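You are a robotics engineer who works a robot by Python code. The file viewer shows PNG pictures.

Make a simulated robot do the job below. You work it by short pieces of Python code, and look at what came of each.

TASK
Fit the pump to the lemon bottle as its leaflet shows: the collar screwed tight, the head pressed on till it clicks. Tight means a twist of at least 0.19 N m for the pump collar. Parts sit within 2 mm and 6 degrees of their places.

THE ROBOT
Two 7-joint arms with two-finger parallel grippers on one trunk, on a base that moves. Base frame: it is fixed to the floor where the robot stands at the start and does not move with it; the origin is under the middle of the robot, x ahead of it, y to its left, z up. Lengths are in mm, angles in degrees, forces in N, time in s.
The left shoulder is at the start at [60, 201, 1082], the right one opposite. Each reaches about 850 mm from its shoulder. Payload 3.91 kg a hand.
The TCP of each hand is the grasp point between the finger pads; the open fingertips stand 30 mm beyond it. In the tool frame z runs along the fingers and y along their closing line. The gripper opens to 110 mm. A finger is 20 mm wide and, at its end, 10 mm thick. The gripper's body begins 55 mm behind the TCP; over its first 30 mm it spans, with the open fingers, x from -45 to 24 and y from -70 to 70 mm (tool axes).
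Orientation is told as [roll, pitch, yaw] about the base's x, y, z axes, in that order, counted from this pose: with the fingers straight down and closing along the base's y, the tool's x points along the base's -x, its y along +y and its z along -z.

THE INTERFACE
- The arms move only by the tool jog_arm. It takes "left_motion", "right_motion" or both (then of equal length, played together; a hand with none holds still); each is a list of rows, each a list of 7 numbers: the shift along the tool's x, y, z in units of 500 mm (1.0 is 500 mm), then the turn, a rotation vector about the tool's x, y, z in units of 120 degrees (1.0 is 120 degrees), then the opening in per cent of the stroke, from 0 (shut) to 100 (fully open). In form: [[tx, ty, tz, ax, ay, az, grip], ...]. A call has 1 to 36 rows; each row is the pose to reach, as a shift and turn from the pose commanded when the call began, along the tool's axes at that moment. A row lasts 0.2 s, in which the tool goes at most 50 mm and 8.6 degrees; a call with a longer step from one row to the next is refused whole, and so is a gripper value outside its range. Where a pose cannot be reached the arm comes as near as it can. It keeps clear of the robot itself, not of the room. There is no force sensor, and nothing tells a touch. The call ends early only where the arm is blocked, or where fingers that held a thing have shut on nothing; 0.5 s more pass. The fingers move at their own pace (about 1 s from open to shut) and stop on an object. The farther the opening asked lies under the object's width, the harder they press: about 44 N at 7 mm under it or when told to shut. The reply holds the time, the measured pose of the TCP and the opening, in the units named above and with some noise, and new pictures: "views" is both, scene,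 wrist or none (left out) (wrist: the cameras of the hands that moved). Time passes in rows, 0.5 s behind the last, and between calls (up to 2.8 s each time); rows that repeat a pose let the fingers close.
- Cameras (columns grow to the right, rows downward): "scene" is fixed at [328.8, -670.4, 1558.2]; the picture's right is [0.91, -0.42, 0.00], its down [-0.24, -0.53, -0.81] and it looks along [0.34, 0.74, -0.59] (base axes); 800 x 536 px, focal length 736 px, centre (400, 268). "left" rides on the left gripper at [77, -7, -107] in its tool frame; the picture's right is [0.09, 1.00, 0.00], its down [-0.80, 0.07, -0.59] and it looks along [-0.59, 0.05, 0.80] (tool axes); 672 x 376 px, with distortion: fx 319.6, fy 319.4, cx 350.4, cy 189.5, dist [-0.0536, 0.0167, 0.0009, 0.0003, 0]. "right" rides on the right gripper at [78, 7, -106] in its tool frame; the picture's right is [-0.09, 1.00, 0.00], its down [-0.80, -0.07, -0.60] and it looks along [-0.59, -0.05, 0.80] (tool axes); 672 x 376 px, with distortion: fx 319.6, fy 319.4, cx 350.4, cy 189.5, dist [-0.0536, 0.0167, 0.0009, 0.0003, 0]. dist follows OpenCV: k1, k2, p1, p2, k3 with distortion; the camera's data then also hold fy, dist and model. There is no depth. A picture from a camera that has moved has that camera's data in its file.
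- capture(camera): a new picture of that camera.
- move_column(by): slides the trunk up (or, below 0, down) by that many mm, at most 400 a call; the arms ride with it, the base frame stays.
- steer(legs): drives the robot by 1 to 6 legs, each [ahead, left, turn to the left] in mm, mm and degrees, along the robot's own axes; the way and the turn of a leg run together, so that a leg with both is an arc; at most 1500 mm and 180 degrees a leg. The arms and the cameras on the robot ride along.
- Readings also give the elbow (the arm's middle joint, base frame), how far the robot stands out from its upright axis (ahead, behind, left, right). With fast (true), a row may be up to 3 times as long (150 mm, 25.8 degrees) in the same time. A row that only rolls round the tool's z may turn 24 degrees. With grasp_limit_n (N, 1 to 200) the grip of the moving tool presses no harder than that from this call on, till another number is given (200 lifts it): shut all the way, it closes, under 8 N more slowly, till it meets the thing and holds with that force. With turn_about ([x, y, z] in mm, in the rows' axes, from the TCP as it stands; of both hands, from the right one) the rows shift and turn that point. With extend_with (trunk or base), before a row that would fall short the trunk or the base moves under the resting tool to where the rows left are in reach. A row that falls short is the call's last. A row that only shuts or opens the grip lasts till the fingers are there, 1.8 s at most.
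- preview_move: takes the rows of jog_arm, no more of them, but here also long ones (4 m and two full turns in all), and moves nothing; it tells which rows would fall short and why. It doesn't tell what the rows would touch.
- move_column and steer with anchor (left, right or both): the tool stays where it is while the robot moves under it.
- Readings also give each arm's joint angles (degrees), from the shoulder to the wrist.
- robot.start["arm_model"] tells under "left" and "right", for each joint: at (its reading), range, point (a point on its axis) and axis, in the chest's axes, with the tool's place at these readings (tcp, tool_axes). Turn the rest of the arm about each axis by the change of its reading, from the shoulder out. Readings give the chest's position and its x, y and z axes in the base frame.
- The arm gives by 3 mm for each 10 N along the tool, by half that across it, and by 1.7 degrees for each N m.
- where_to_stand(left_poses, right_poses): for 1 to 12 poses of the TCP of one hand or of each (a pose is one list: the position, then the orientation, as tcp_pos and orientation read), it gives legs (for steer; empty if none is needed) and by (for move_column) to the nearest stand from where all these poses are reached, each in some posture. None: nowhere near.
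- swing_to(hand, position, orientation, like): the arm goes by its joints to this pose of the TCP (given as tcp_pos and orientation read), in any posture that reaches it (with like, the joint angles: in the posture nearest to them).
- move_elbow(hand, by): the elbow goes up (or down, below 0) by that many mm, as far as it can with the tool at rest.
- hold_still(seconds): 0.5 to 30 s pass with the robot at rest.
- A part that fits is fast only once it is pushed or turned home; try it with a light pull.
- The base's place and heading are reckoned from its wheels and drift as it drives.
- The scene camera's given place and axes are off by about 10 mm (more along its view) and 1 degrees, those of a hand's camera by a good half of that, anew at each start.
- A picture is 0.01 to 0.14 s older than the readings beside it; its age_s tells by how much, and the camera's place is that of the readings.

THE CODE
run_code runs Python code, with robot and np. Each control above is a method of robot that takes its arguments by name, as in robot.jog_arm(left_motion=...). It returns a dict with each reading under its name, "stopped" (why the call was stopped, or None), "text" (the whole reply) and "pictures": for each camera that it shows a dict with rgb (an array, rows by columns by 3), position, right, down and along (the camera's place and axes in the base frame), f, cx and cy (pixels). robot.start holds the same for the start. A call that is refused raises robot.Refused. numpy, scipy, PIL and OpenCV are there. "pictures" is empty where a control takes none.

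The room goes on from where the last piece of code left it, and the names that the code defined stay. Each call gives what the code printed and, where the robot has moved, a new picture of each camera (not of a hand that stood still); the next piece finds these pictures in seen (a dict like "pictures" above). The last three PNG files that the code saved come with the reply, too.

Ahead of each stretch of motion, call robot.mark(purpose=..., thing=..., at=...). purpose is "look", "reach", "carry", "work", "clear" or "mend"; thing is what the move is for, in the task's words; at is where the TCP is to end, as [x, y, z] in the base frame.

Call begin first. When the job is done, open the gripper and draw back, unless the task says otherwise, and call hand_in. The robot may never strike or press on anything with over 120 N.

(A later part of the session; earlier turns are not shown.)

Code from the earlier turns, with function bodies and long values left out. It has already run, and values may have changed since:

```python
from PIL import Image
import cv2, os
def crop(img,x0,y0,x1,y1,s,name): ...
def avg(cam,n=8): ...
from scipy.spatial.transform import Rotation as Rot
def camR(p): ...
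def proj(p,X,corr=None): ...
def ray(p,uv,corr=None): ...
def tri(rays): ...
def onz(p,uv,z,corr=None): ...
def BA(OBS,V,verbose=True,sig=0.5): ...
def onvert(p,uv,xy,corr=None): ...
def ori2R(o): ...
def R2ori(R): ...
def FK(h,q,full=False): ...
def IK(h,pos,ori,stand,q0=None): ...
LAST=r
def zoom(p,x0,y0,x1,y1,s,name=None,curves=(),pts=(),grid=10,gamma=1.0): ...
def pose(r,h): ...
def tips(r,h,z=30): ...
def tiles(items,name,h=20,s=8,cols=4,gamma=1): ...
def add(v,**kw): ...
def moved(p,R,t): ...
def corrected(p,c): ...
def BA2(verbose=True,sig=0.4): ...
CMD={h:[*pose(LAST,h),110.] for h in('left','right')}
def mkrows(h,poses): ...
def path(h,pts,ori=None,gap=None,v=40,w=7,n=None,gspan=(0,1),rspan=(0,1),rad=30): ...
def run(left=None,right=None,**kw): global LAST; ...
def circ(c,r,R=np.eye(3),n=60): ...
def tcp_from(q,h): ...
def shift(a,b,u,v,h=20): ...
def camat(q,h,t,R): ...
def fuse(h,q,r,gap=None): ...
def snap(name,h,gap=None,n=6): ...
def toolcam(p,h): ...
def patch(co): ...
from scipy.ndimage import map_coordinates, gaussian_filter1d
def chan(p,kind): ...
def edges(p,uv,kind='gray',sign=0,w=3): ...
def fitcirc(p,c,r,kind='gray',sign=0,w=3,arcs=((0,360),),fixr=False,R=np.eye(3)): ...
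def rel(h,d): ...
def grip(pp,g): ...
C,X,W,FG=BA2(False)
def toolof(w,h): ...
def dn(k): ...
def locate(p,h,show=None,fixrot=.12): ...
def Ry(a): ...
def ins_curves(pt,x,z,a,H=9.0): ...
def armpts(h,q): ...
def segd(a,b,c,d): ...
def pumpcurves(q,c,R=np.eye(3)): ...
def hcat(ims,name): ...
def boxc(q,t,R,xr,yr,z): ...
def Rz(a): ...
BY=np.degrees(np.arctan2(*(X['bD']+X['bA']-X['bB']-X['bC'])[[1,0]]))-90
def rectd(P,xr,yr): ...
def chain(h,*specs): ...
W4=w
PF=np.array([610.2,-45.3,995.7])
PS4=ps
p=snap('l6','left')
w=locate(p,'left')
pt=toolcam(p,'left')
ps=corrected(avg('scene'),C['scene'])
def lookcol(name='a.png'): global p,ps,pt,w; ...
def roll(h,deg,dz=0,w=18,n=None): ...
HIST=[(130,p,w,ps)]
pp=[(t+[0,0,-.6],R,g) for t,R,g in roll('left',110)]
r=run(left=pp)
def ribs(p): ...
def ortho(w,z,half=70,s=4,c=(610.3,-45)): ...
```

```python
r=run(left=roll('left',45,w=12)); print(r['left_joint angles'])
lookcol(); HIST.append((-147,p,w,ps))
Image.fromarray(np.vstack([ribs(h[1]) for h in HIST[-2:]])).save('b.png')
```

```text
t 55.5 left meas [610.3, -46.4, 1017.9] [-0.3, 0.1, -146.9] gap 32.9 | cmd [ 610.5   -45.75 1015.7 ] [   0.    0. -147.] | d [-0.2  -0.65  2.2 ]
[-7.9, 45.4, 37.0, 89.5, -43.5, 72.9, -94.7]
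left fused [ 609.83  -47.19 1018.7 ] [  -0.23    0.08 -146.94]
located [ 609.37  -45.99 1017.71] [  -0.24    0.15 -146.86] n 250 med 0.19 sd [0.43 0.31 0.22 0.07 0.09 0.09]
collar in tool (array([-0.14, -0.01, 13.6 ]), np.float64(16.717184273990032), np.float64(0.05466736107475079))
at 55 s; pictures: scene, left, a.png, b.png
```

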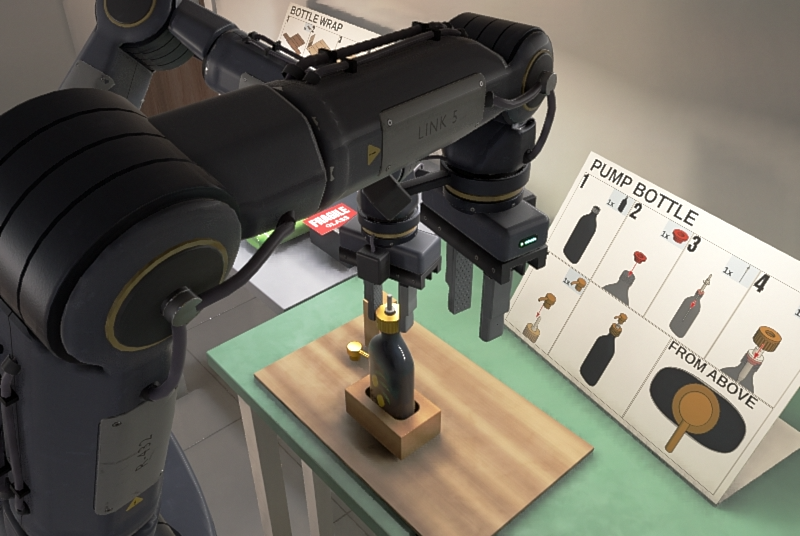

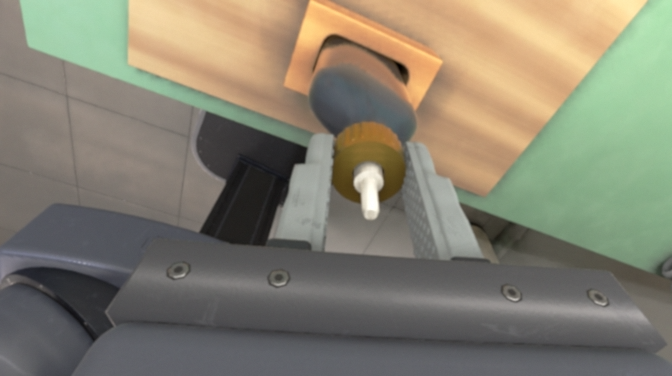

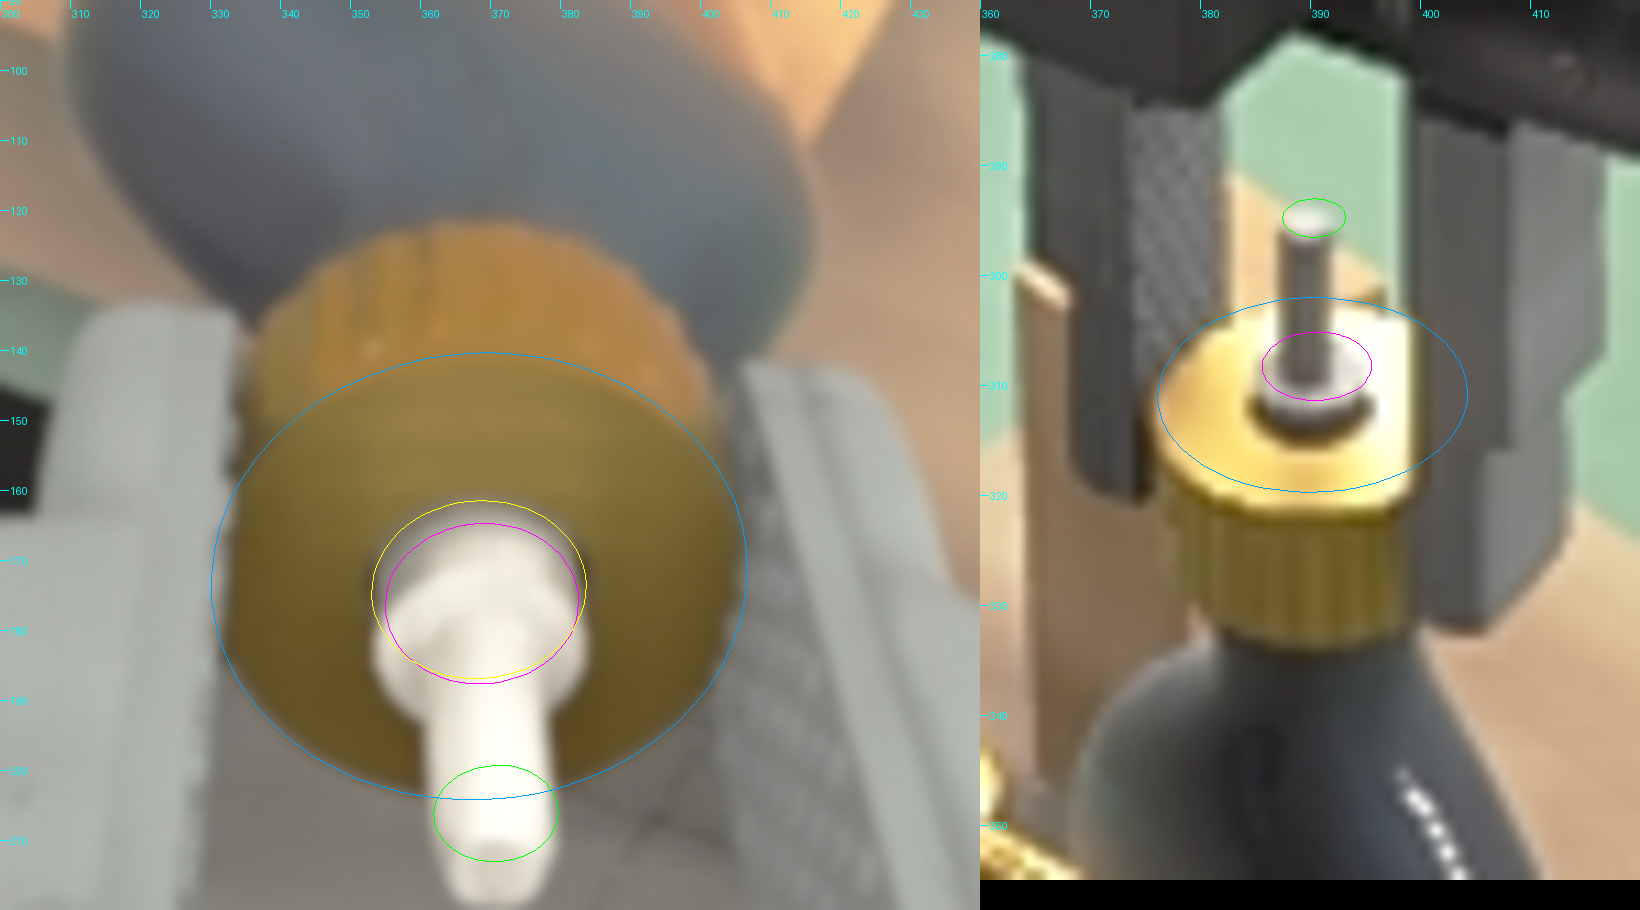

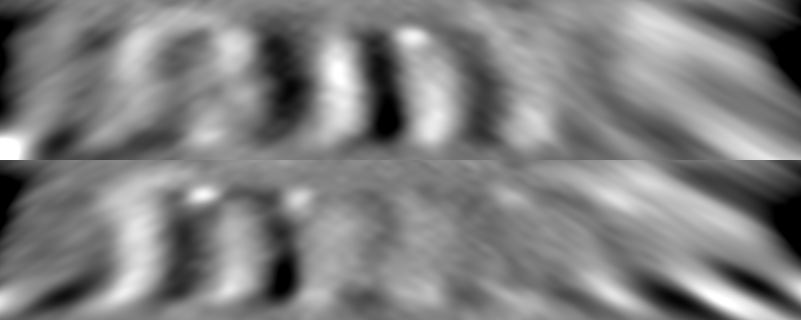

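```python
print([l for l in LAST['text'].split('\n') if 'allow' in l])
pp=[(t+[0.4,0,-.6],R,g) for t,R,g in roll('left',67,w=14)]
pv=robot.preview_move(left_motion=mkrows('left',pp))['text']; print(pv); assert 'every row' in pv
r=run(left=pp); print(r['left_joint angles'],r['left_elbow'])
lookcol(); HIST.append((-214,p,w,ps))
Image.fromarray(np.vstack([ribs(h[1]) for h in [HIST[0]]+HIST[-2:]])).save('b.png')
```

```text
["left joints allow a turn about the tool's z of: [90.0, -340.0]"]
every row is in reach
t 57.2 left meas [610.4, -45.5, 1017.1] [-0.1, -0.1, 145.9] gap 32.9 | cmd [ 610.9   -45.75 1015.1 ] [  0.   0. 146.] | d [-0.5   0.25  2.  ]
[-1.3, 49.9, 48.5, 89.5, -51.3, 77.9, -157.1] [441.3, 206.4, 1290.5]
left fused [ 610.53  -45.97 1016.9 ] [ -0.14  -0.13 145.88]
located [ 610.3   -45.36 1016.  ] [ -0.12  -0.18 146.11] n 272 med 0.22 sd [0.34 0.29 0.28 0.07 0.09 0.06]
collar in tool (array([-0.14, -0.03, 13.6 ]), np.float64(16.775707662195828), np.float64(0.031492786948877693))
at 57 s; pictures: scene, left, a.png, b.png
```

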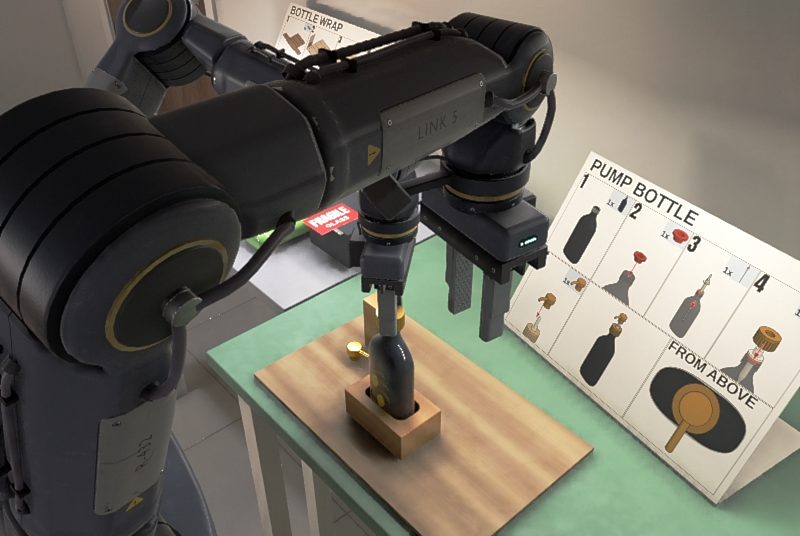

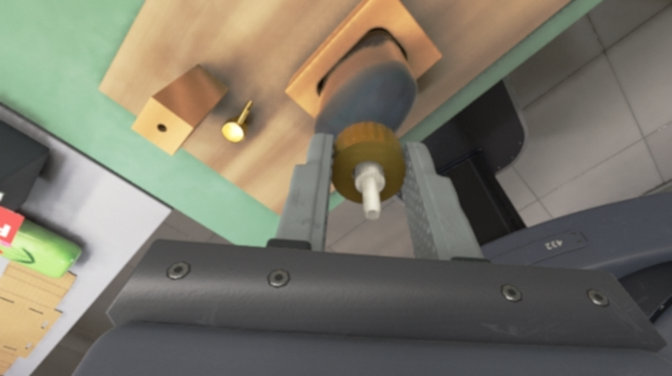

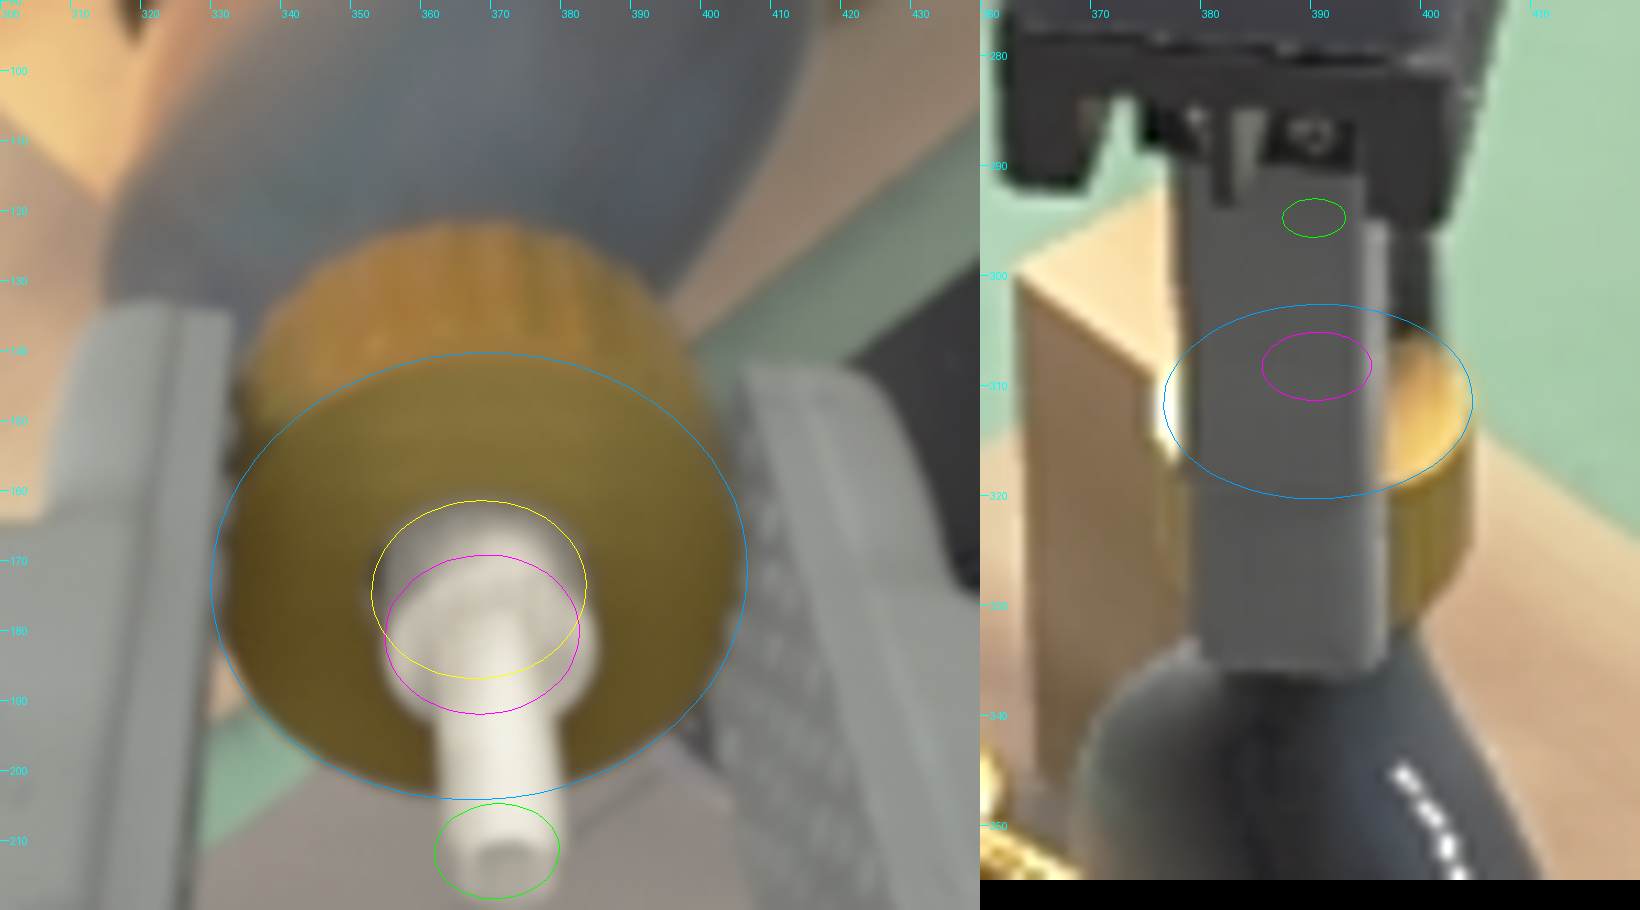

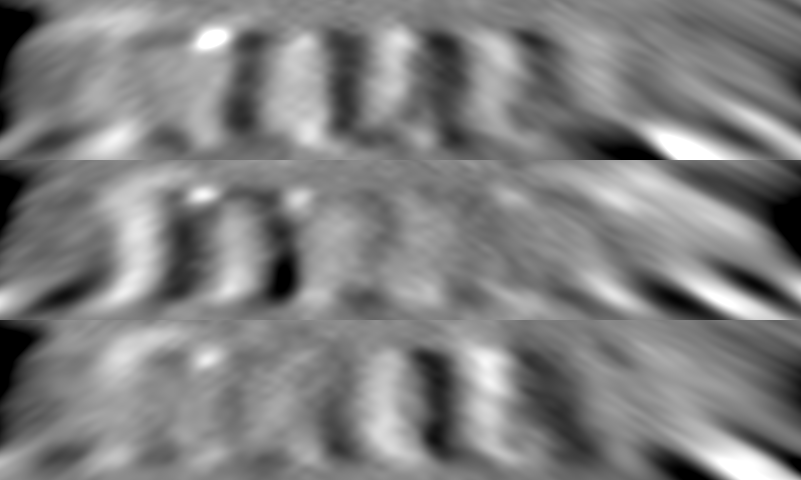

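```python
c0,Rl,_=CMD['left']
pp=[(c0,Rl,44)]; save=list(CMD['left']); CMD['left'][2]=44; pp+=roll('left',-300,w=23); CMD['left']=save
pp=grip(pp,0)
pv=robot.preview_move(left_motion=mkrows('left',pp))['text']; print(len(pp),pv); assert 'every row' in pv
r=run(left=pp); print(r['left_joint angles'],r['left_elbow'])
lookcol(); HIST.append((86,p,w,ps))
Image.fromarray(np.vstack([ribs(h[1]) for h in HIST[-2:]])).save('b.png')
```

```text
20 left hand would fall short: row 12, 13, 14, 15, 16, 17, 18, 19, 20 (row 12: joint 6, 7 at its end (1 is at the shoulder); short by 1.0 mm and 137.0 degrees; another posture of the arm reaches the last pose; with extend_with the robot looks for a place from which the rows are in reach)
Traceback (most recent call last):
  File "code49", line 5, in <module>
    pv=robot.preview_move(left_motion=mkrows('left',pp))['text']; print(len(pp),pv); assert 'every row' in pv
                                                                                            ^^^^^^^^^^^^^^^^^
AssertionError
at 57 s; pictures: scene
```

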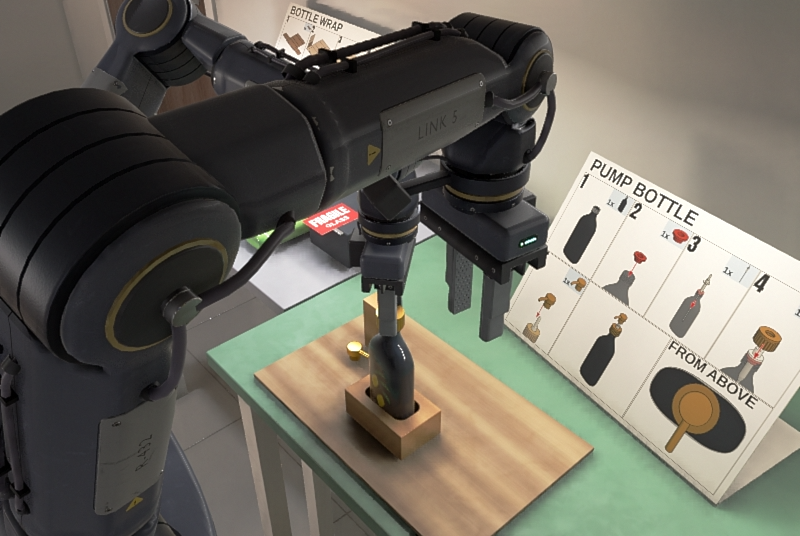

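```python
def mkrows(h,poses):
    t0,Rc,_=CMD[h]; rows=[]; prev=np.zeros(3)
    for t,R,g in poses:
        rv=np.degrees(Rot.from_matrix(Rc.T@R).as_rotvec()); n=np.linalg.norm(rv)
        if n>1e-6:
            alt=rv*(n-360)/n
            if np.linalg.norm(alt-prev)<np.linalg.norm(rv-prev): rv=alt
        prev=rv; rows.append([*(Rc.T@(np.array(t)-t0)/500).tolist(),*(rv/120).tolist(),float(np.clip(g/1.1,0,100))])
    return rows
pv=robot.preview_move(left_motion=mkrows('left',pp))['text']; print(len(pp),pv); assert 'every row' in pv
r=run(left=pp); print(r['left_joint angles'],r['left_elbow'])
lookcol(); HIST.append((86,p,w,ps))
Image.fromarray(np.vstack([ribs(h[1]) for h in HIST[-2:]])).save('b.png')
```

```text
20 every row is in reach
t 62.9 left meas [609.7, -45.4, 1015.1] [0.3, 0.0, 86.3] gap 34.2 | cmd [ 610.9   -45.75 1015.1 ] [ 0.  0. 86.] | d [-1.2   0.35  0.  ]
[-42.2, 40.9, -15.3, 89.3, -8.3, 61.4, 112.8] [362.4, 76.8, 1371.5]
left fused [ 610.26  -46.44 1015.42] [ 0.27 -0.   86.28]
located [ 610.43  -46.65 1015.49] [ 0.38 -0.03 86.38] n 225 med 0.1 sd [0.41 0.34 0.29 0.1  0.09 0.07]
collar in tool (array([-0.93,  0.06, 13.6 ]), np.float64(16.948262927059055), np.float64(0.09207858007564163))
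at 63 s; pictures: scene, left, a.png, b.png
```

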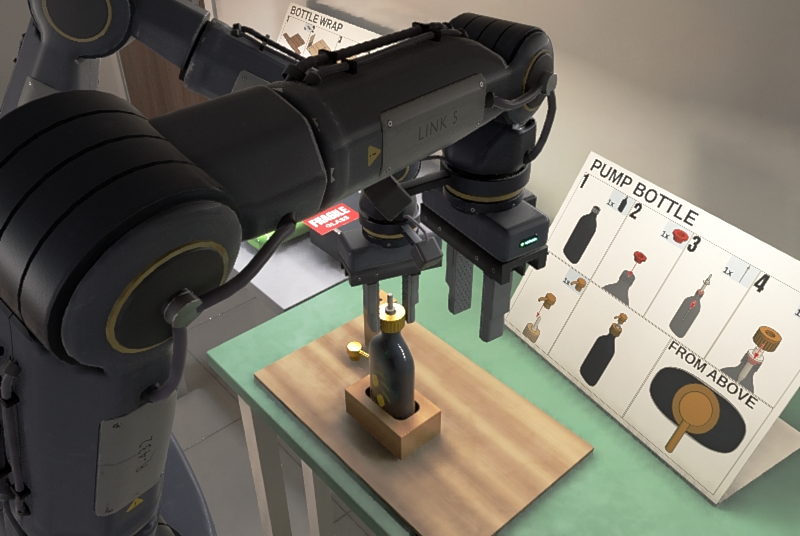

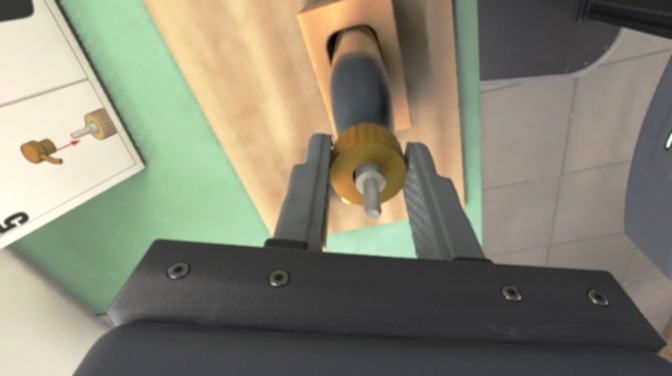

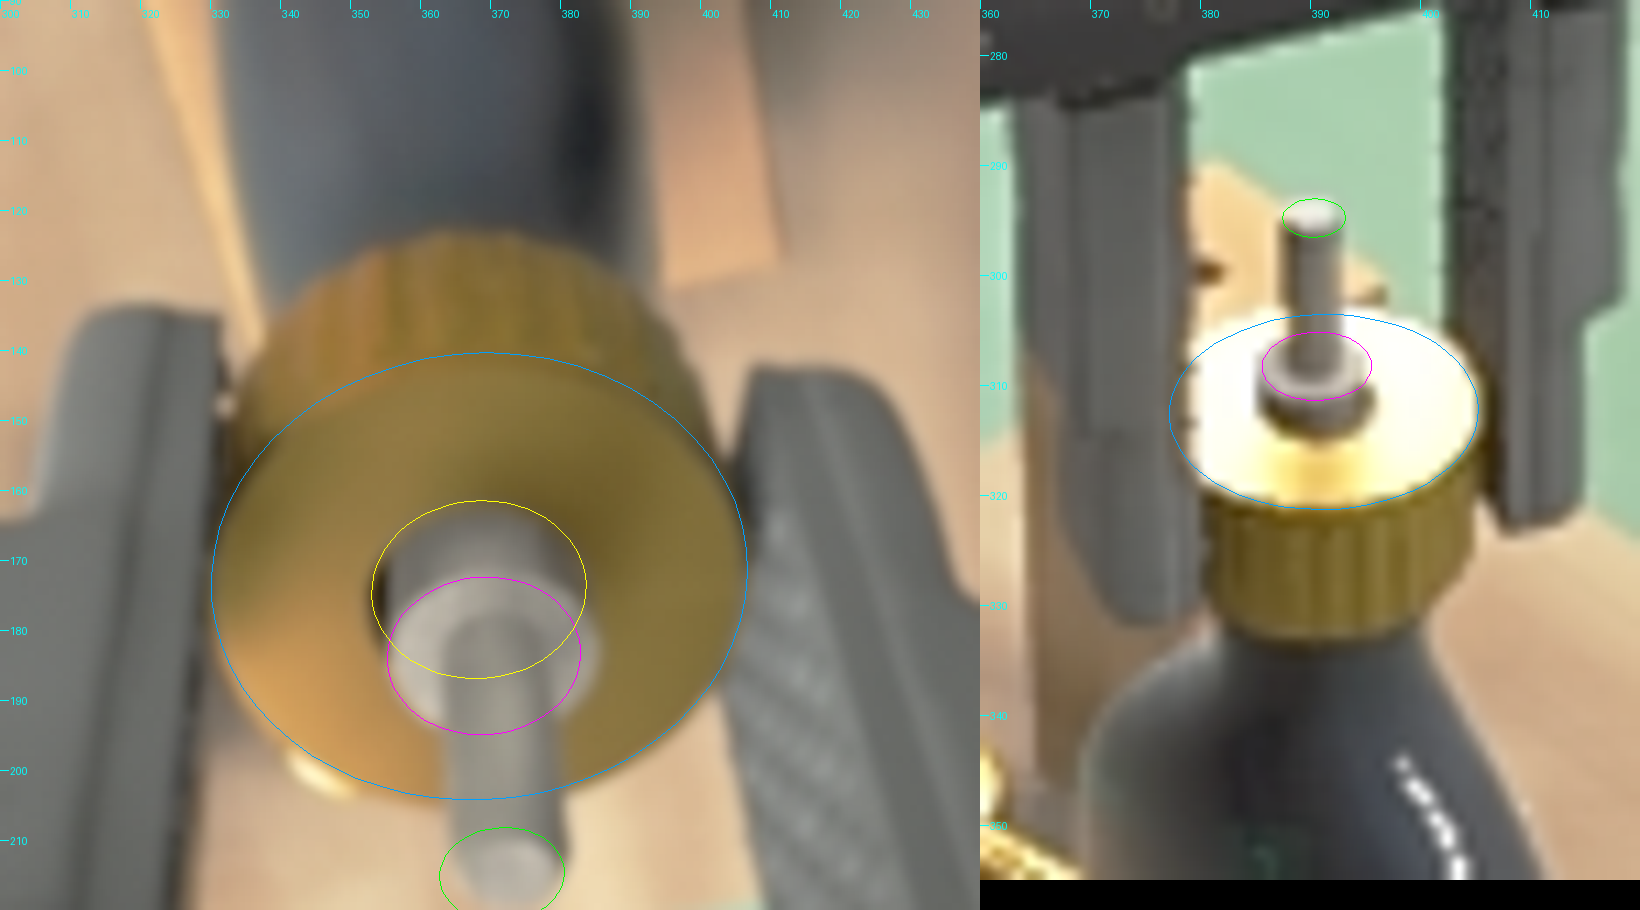

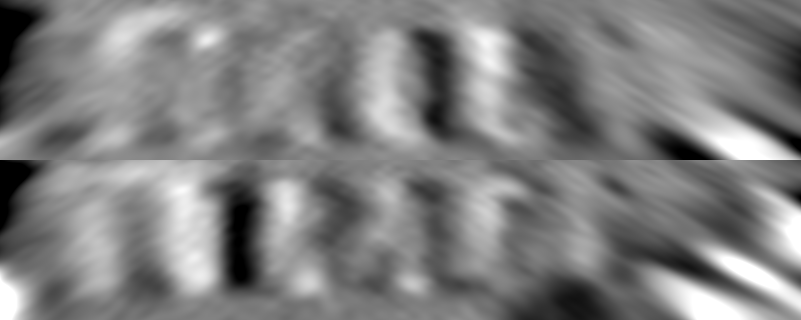

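```python
pp=[(t+[0,0.5,-.6],R,g) for t,R,g in roll('left',52,w=12)]
r=run(left=pp); print(r['left_joint angles'],r['left_elbow'])
lookcol(); HIST.append((34,p,w,ps))
Image.fromarray(np.vstack([ribs(h[1]) for h in HIST[-2:]+[HIST[1]]])).save('b.png')
hcat([zoom(q,340,280,445,465,5) for q in [PS4]+[h[3] for h in HIST[-2:]]],'c.png')
```

```text
t 64.6 left meas [609.9, -46.0, 1015.3] [0.2, 0.0, 34.3] gap 34.2 | cmd [ 610.9   -45.25 1014.5 ] [ 0.  0. 34.] | d [-1.   -0.75  0.8 ]
[-33.2, 40.0, -1.9, 89.5, -18.0, 62.6, 68.2] [379.0, 107.0, 1364.6]
left fused [ 610.05  -45.95 1015.35] [ 0.22 -0.03 34.31]
located [ 610.03  -45.7  1016.53] [ 0.23  0.15 34.24] n 317 med 0.3 sd [0.3  0.34 0.18 0.07 0.07 0.05]
collar in tool (array([-1.21,  0.08, 13.6 ]), np.float64(17.187107410595893), np.float64(0.04502606285514865))
at 65 s; pictures: scene, left, a.png, b.png, c.png
```

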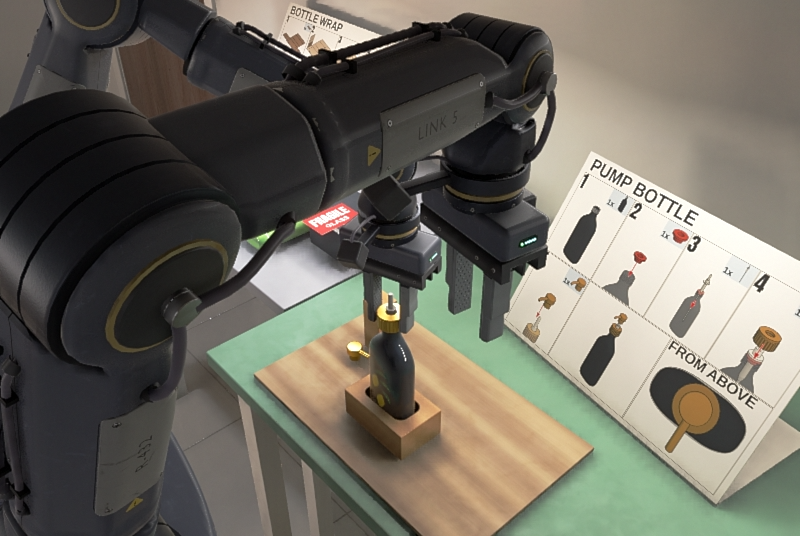

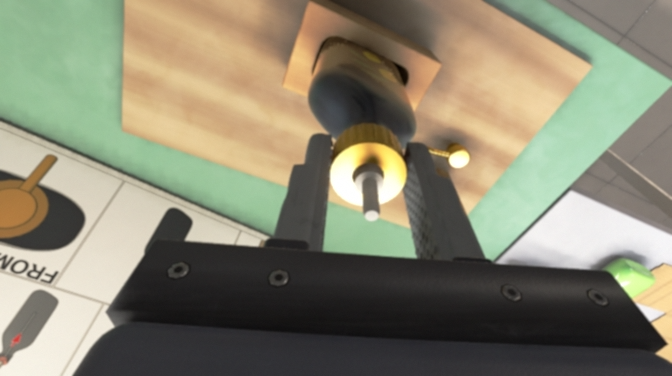

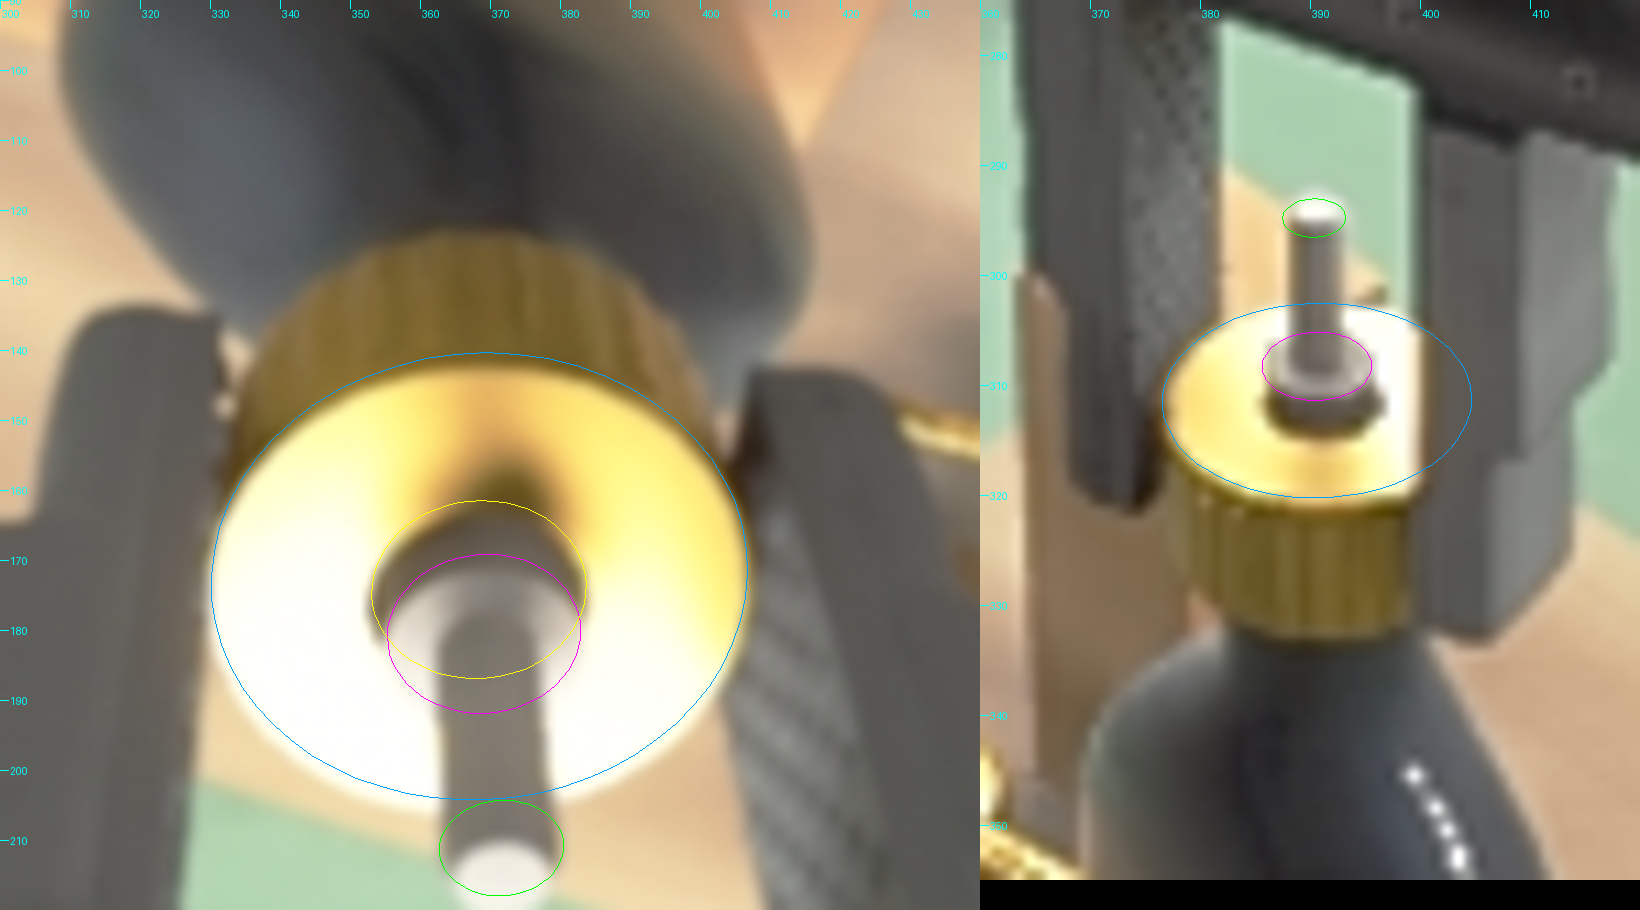

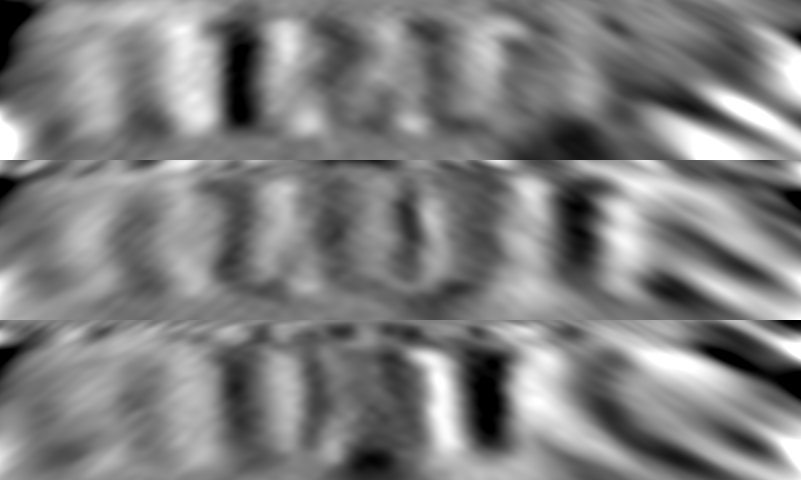

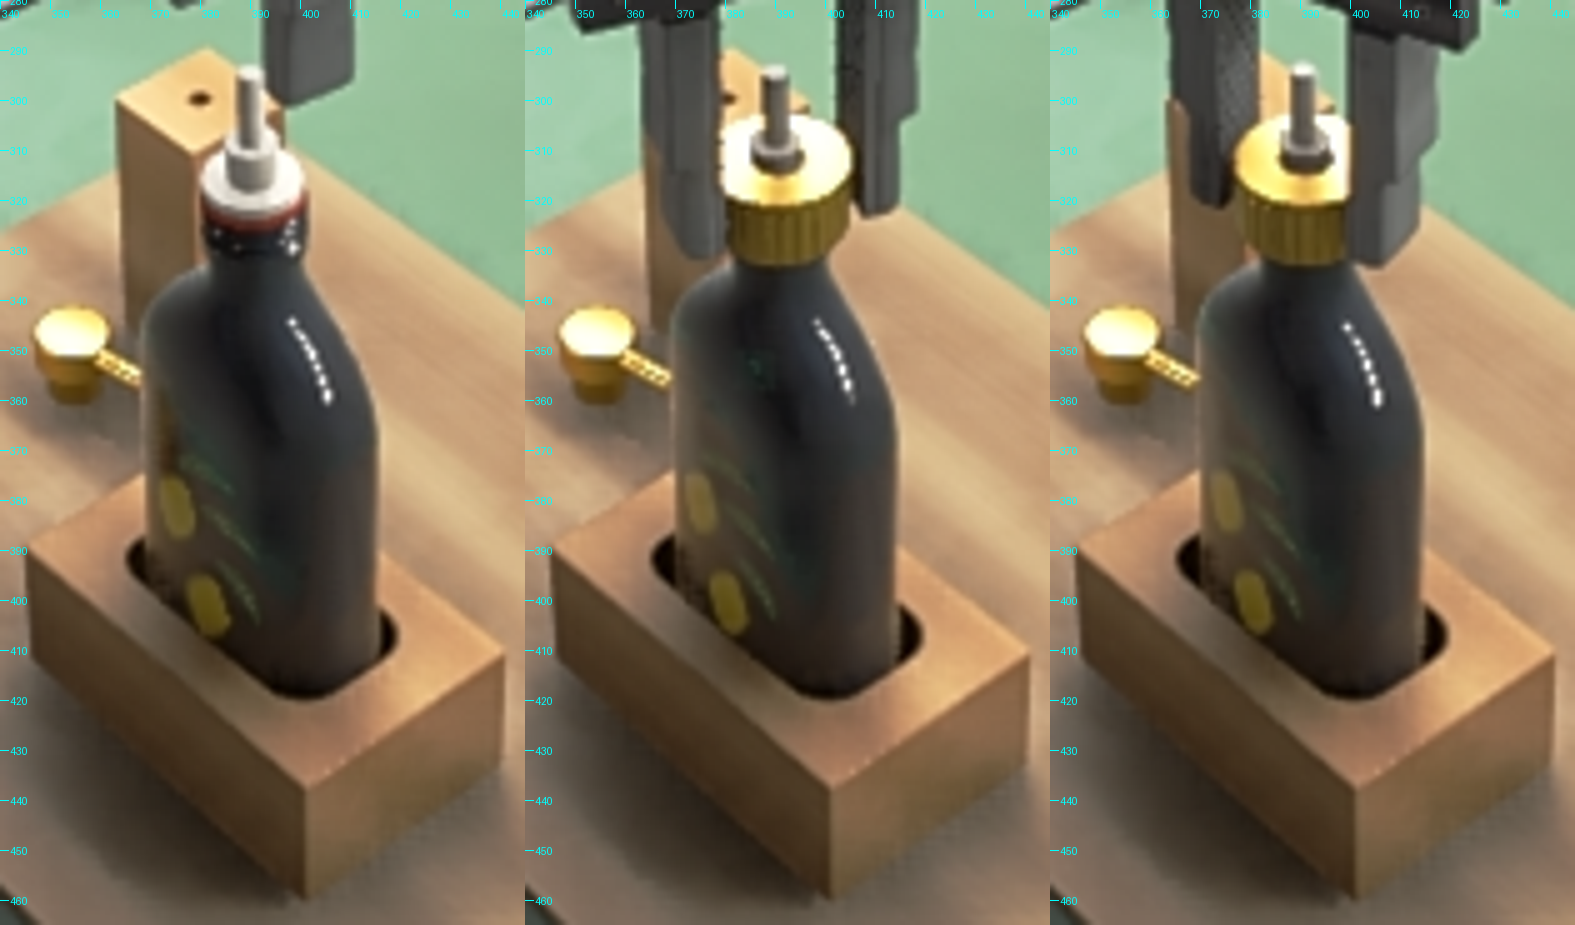

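```python
def lookcol(name='a.png'):
    global p,w,pt,ps
    p=snap(None,'left',n=10); w=locate(p,'left'); pt=toolcam(p,'left')
    print('collar in tool',fitcirc(pt,[0,0,13.6],17.,'rgb',0,w=4,arcs=((-50,50),(130,230)))[:3])
    A=zoom(w,300,100,440,232,7,curves=[proj(pt,circ([0,0,13.6],17))],gamma=.8)
    ps=corrected(avg('scene',10),C['scene']); B=zoom(ps,360,275,420,355,11,curves=pumpcurves(ps,PF)[:2],gamma=.8)
    hcat([A,B],name)
pp=[(t+[0,0,-.6],R,g) for t,R,g in roll('left',67,w=12)]
r=run(left=pp); print(r['left_joint angles'],r['left_elbow'])
lookcol(); HIST.append((-33,p,w,ps))
Image.fromarray(np.vstack([ribs(h[1]) for h in HIST[-3:]])).save('b.png')
hcat([zoom(q,340,280,445,465,5) for q in [h[3] for h in HIST[-2:]]],'c.png')
```

```text
t 66.7 left meas [611.0, -44.4, 1014.6] [-0.1, 0.1, -33.0] gap 34.2 | cmd [ 610.9   -45.25 1013.9 ] [  0.   0. -33.] | d [0.1  0.85 0.7 ]
[-23.0, 40.6, 12.8, 89.5, -27.5, 65.3, 7.7] [394.0, 140.4, 1353.6]
left fused [ 610.54  -45.4  1015.53] [ -0.14   0.13 -33.06]
located [ 610.62  -44.67 1015.14] [ -0.15   0.19 -32.76] n 330 med 0.24 sd [0.24 0.25 0.21 0.06 0.07 0.05]
collar in tool (array([-1.22,  0.13, 13.6 ]), np.float64(17.10871950553194), np.float64(0.049895661341878395))
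at 67 s; pictures: scene, left, a.png, b.png, c.png
```

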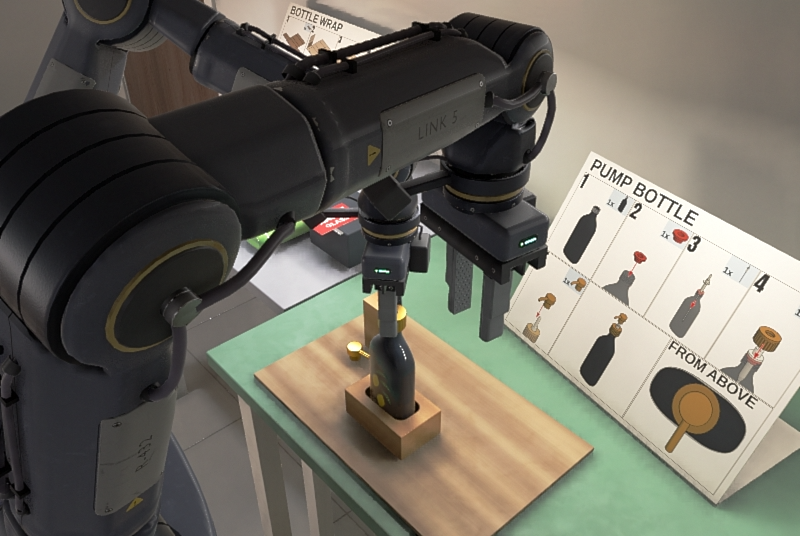

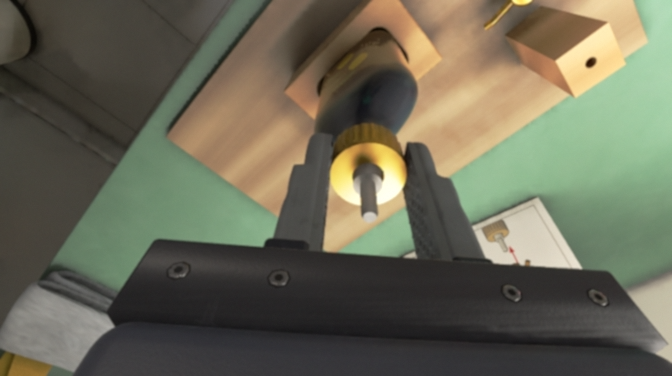

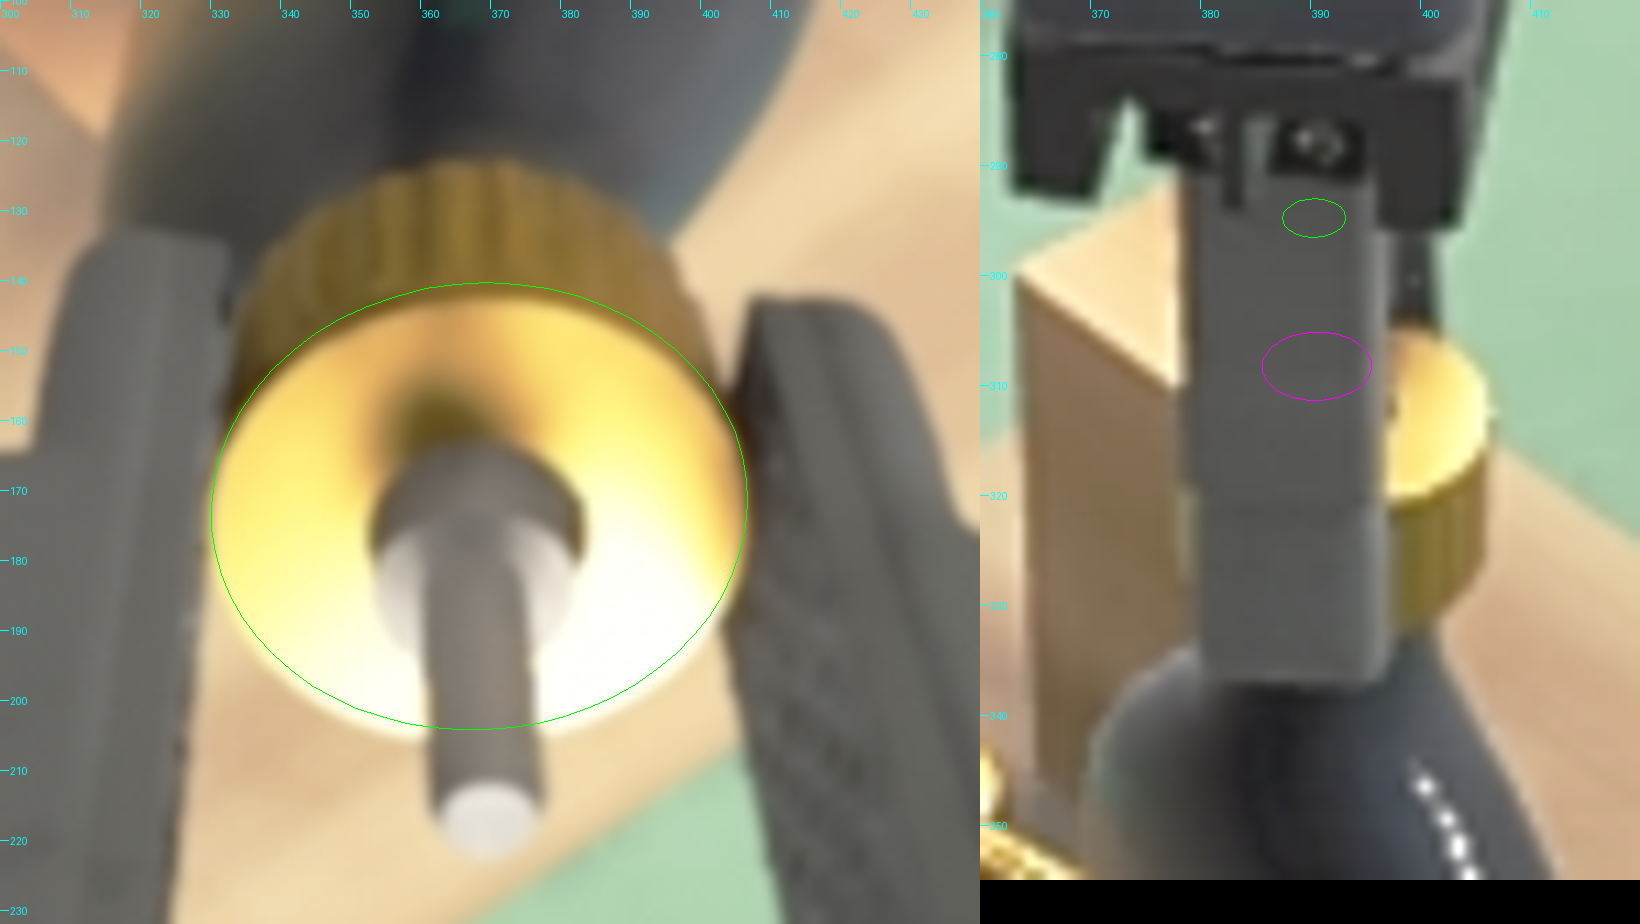

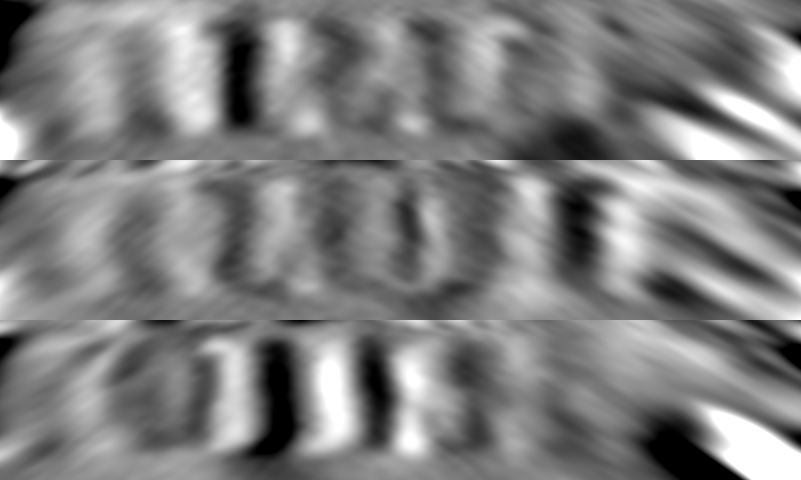

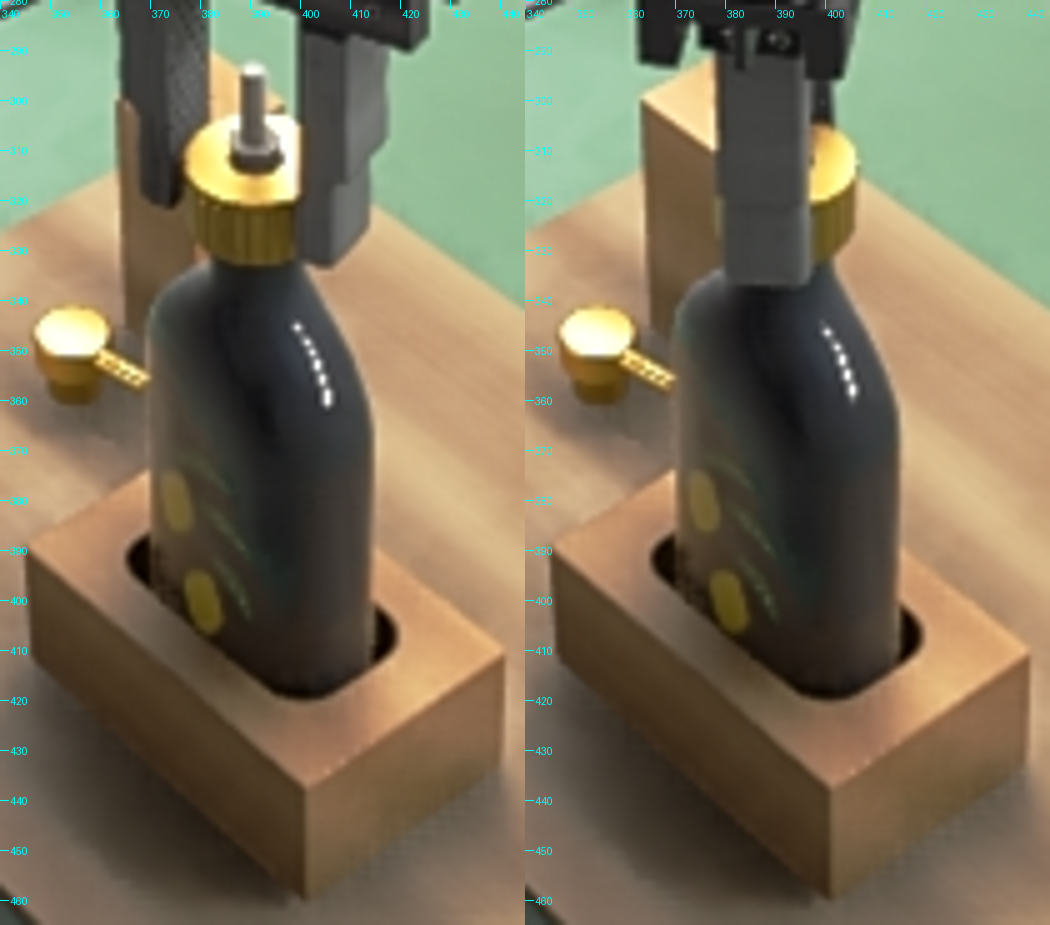

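```python
pp=[(t+[0,0.3,-.7],R,g) for t,R,g in roll('left',82,w=13)]
r=run(left=pp); print(r['left_joint angles'],r['left_elbow'])
lookcol(); HIST.append((-115,p,w,ps))
Image.fromarray(np.vstack([ribs(h[1]) for h in [HIST[2]]+HIST[-2:]])).save('b.png')
hcat([zoom(q,340,280,445,465,5) for q in [h[3] for h in HIST[-2:]]],'c.png')
```

```text
t 68.7 left meas [610.9, -44.1, 1014.5] [-0.1, 0.1, -114.8] gap 34.2 | cmd [ 610.9   -44.95 1013.2 ] [   0.    0. -115.] | d [0.   0.85 1.3 ]
[-11.4, 43.7, 30.6, 89.6, -39.3, 70.2, -65.7] [418.4, 174.5, 1328.4]
left fused [ 611.05  -44.9  1014.99] [  -0.14    0.08 -114.84]
located [ 610.51  -44.11 1014.85] [  -0.11    0.   -114.9 ] n 207 med 0.22 sd [0.46 0.35 0.35 0.09 0.1  0.08]
collar in tool (array([-0.96,  0.08, 13.6 ]), np.float64(16.82211759092327), np.float64(0.06819353221374769))
at 69 s; pictures: scene, left, a.png, b.png, c.png
```

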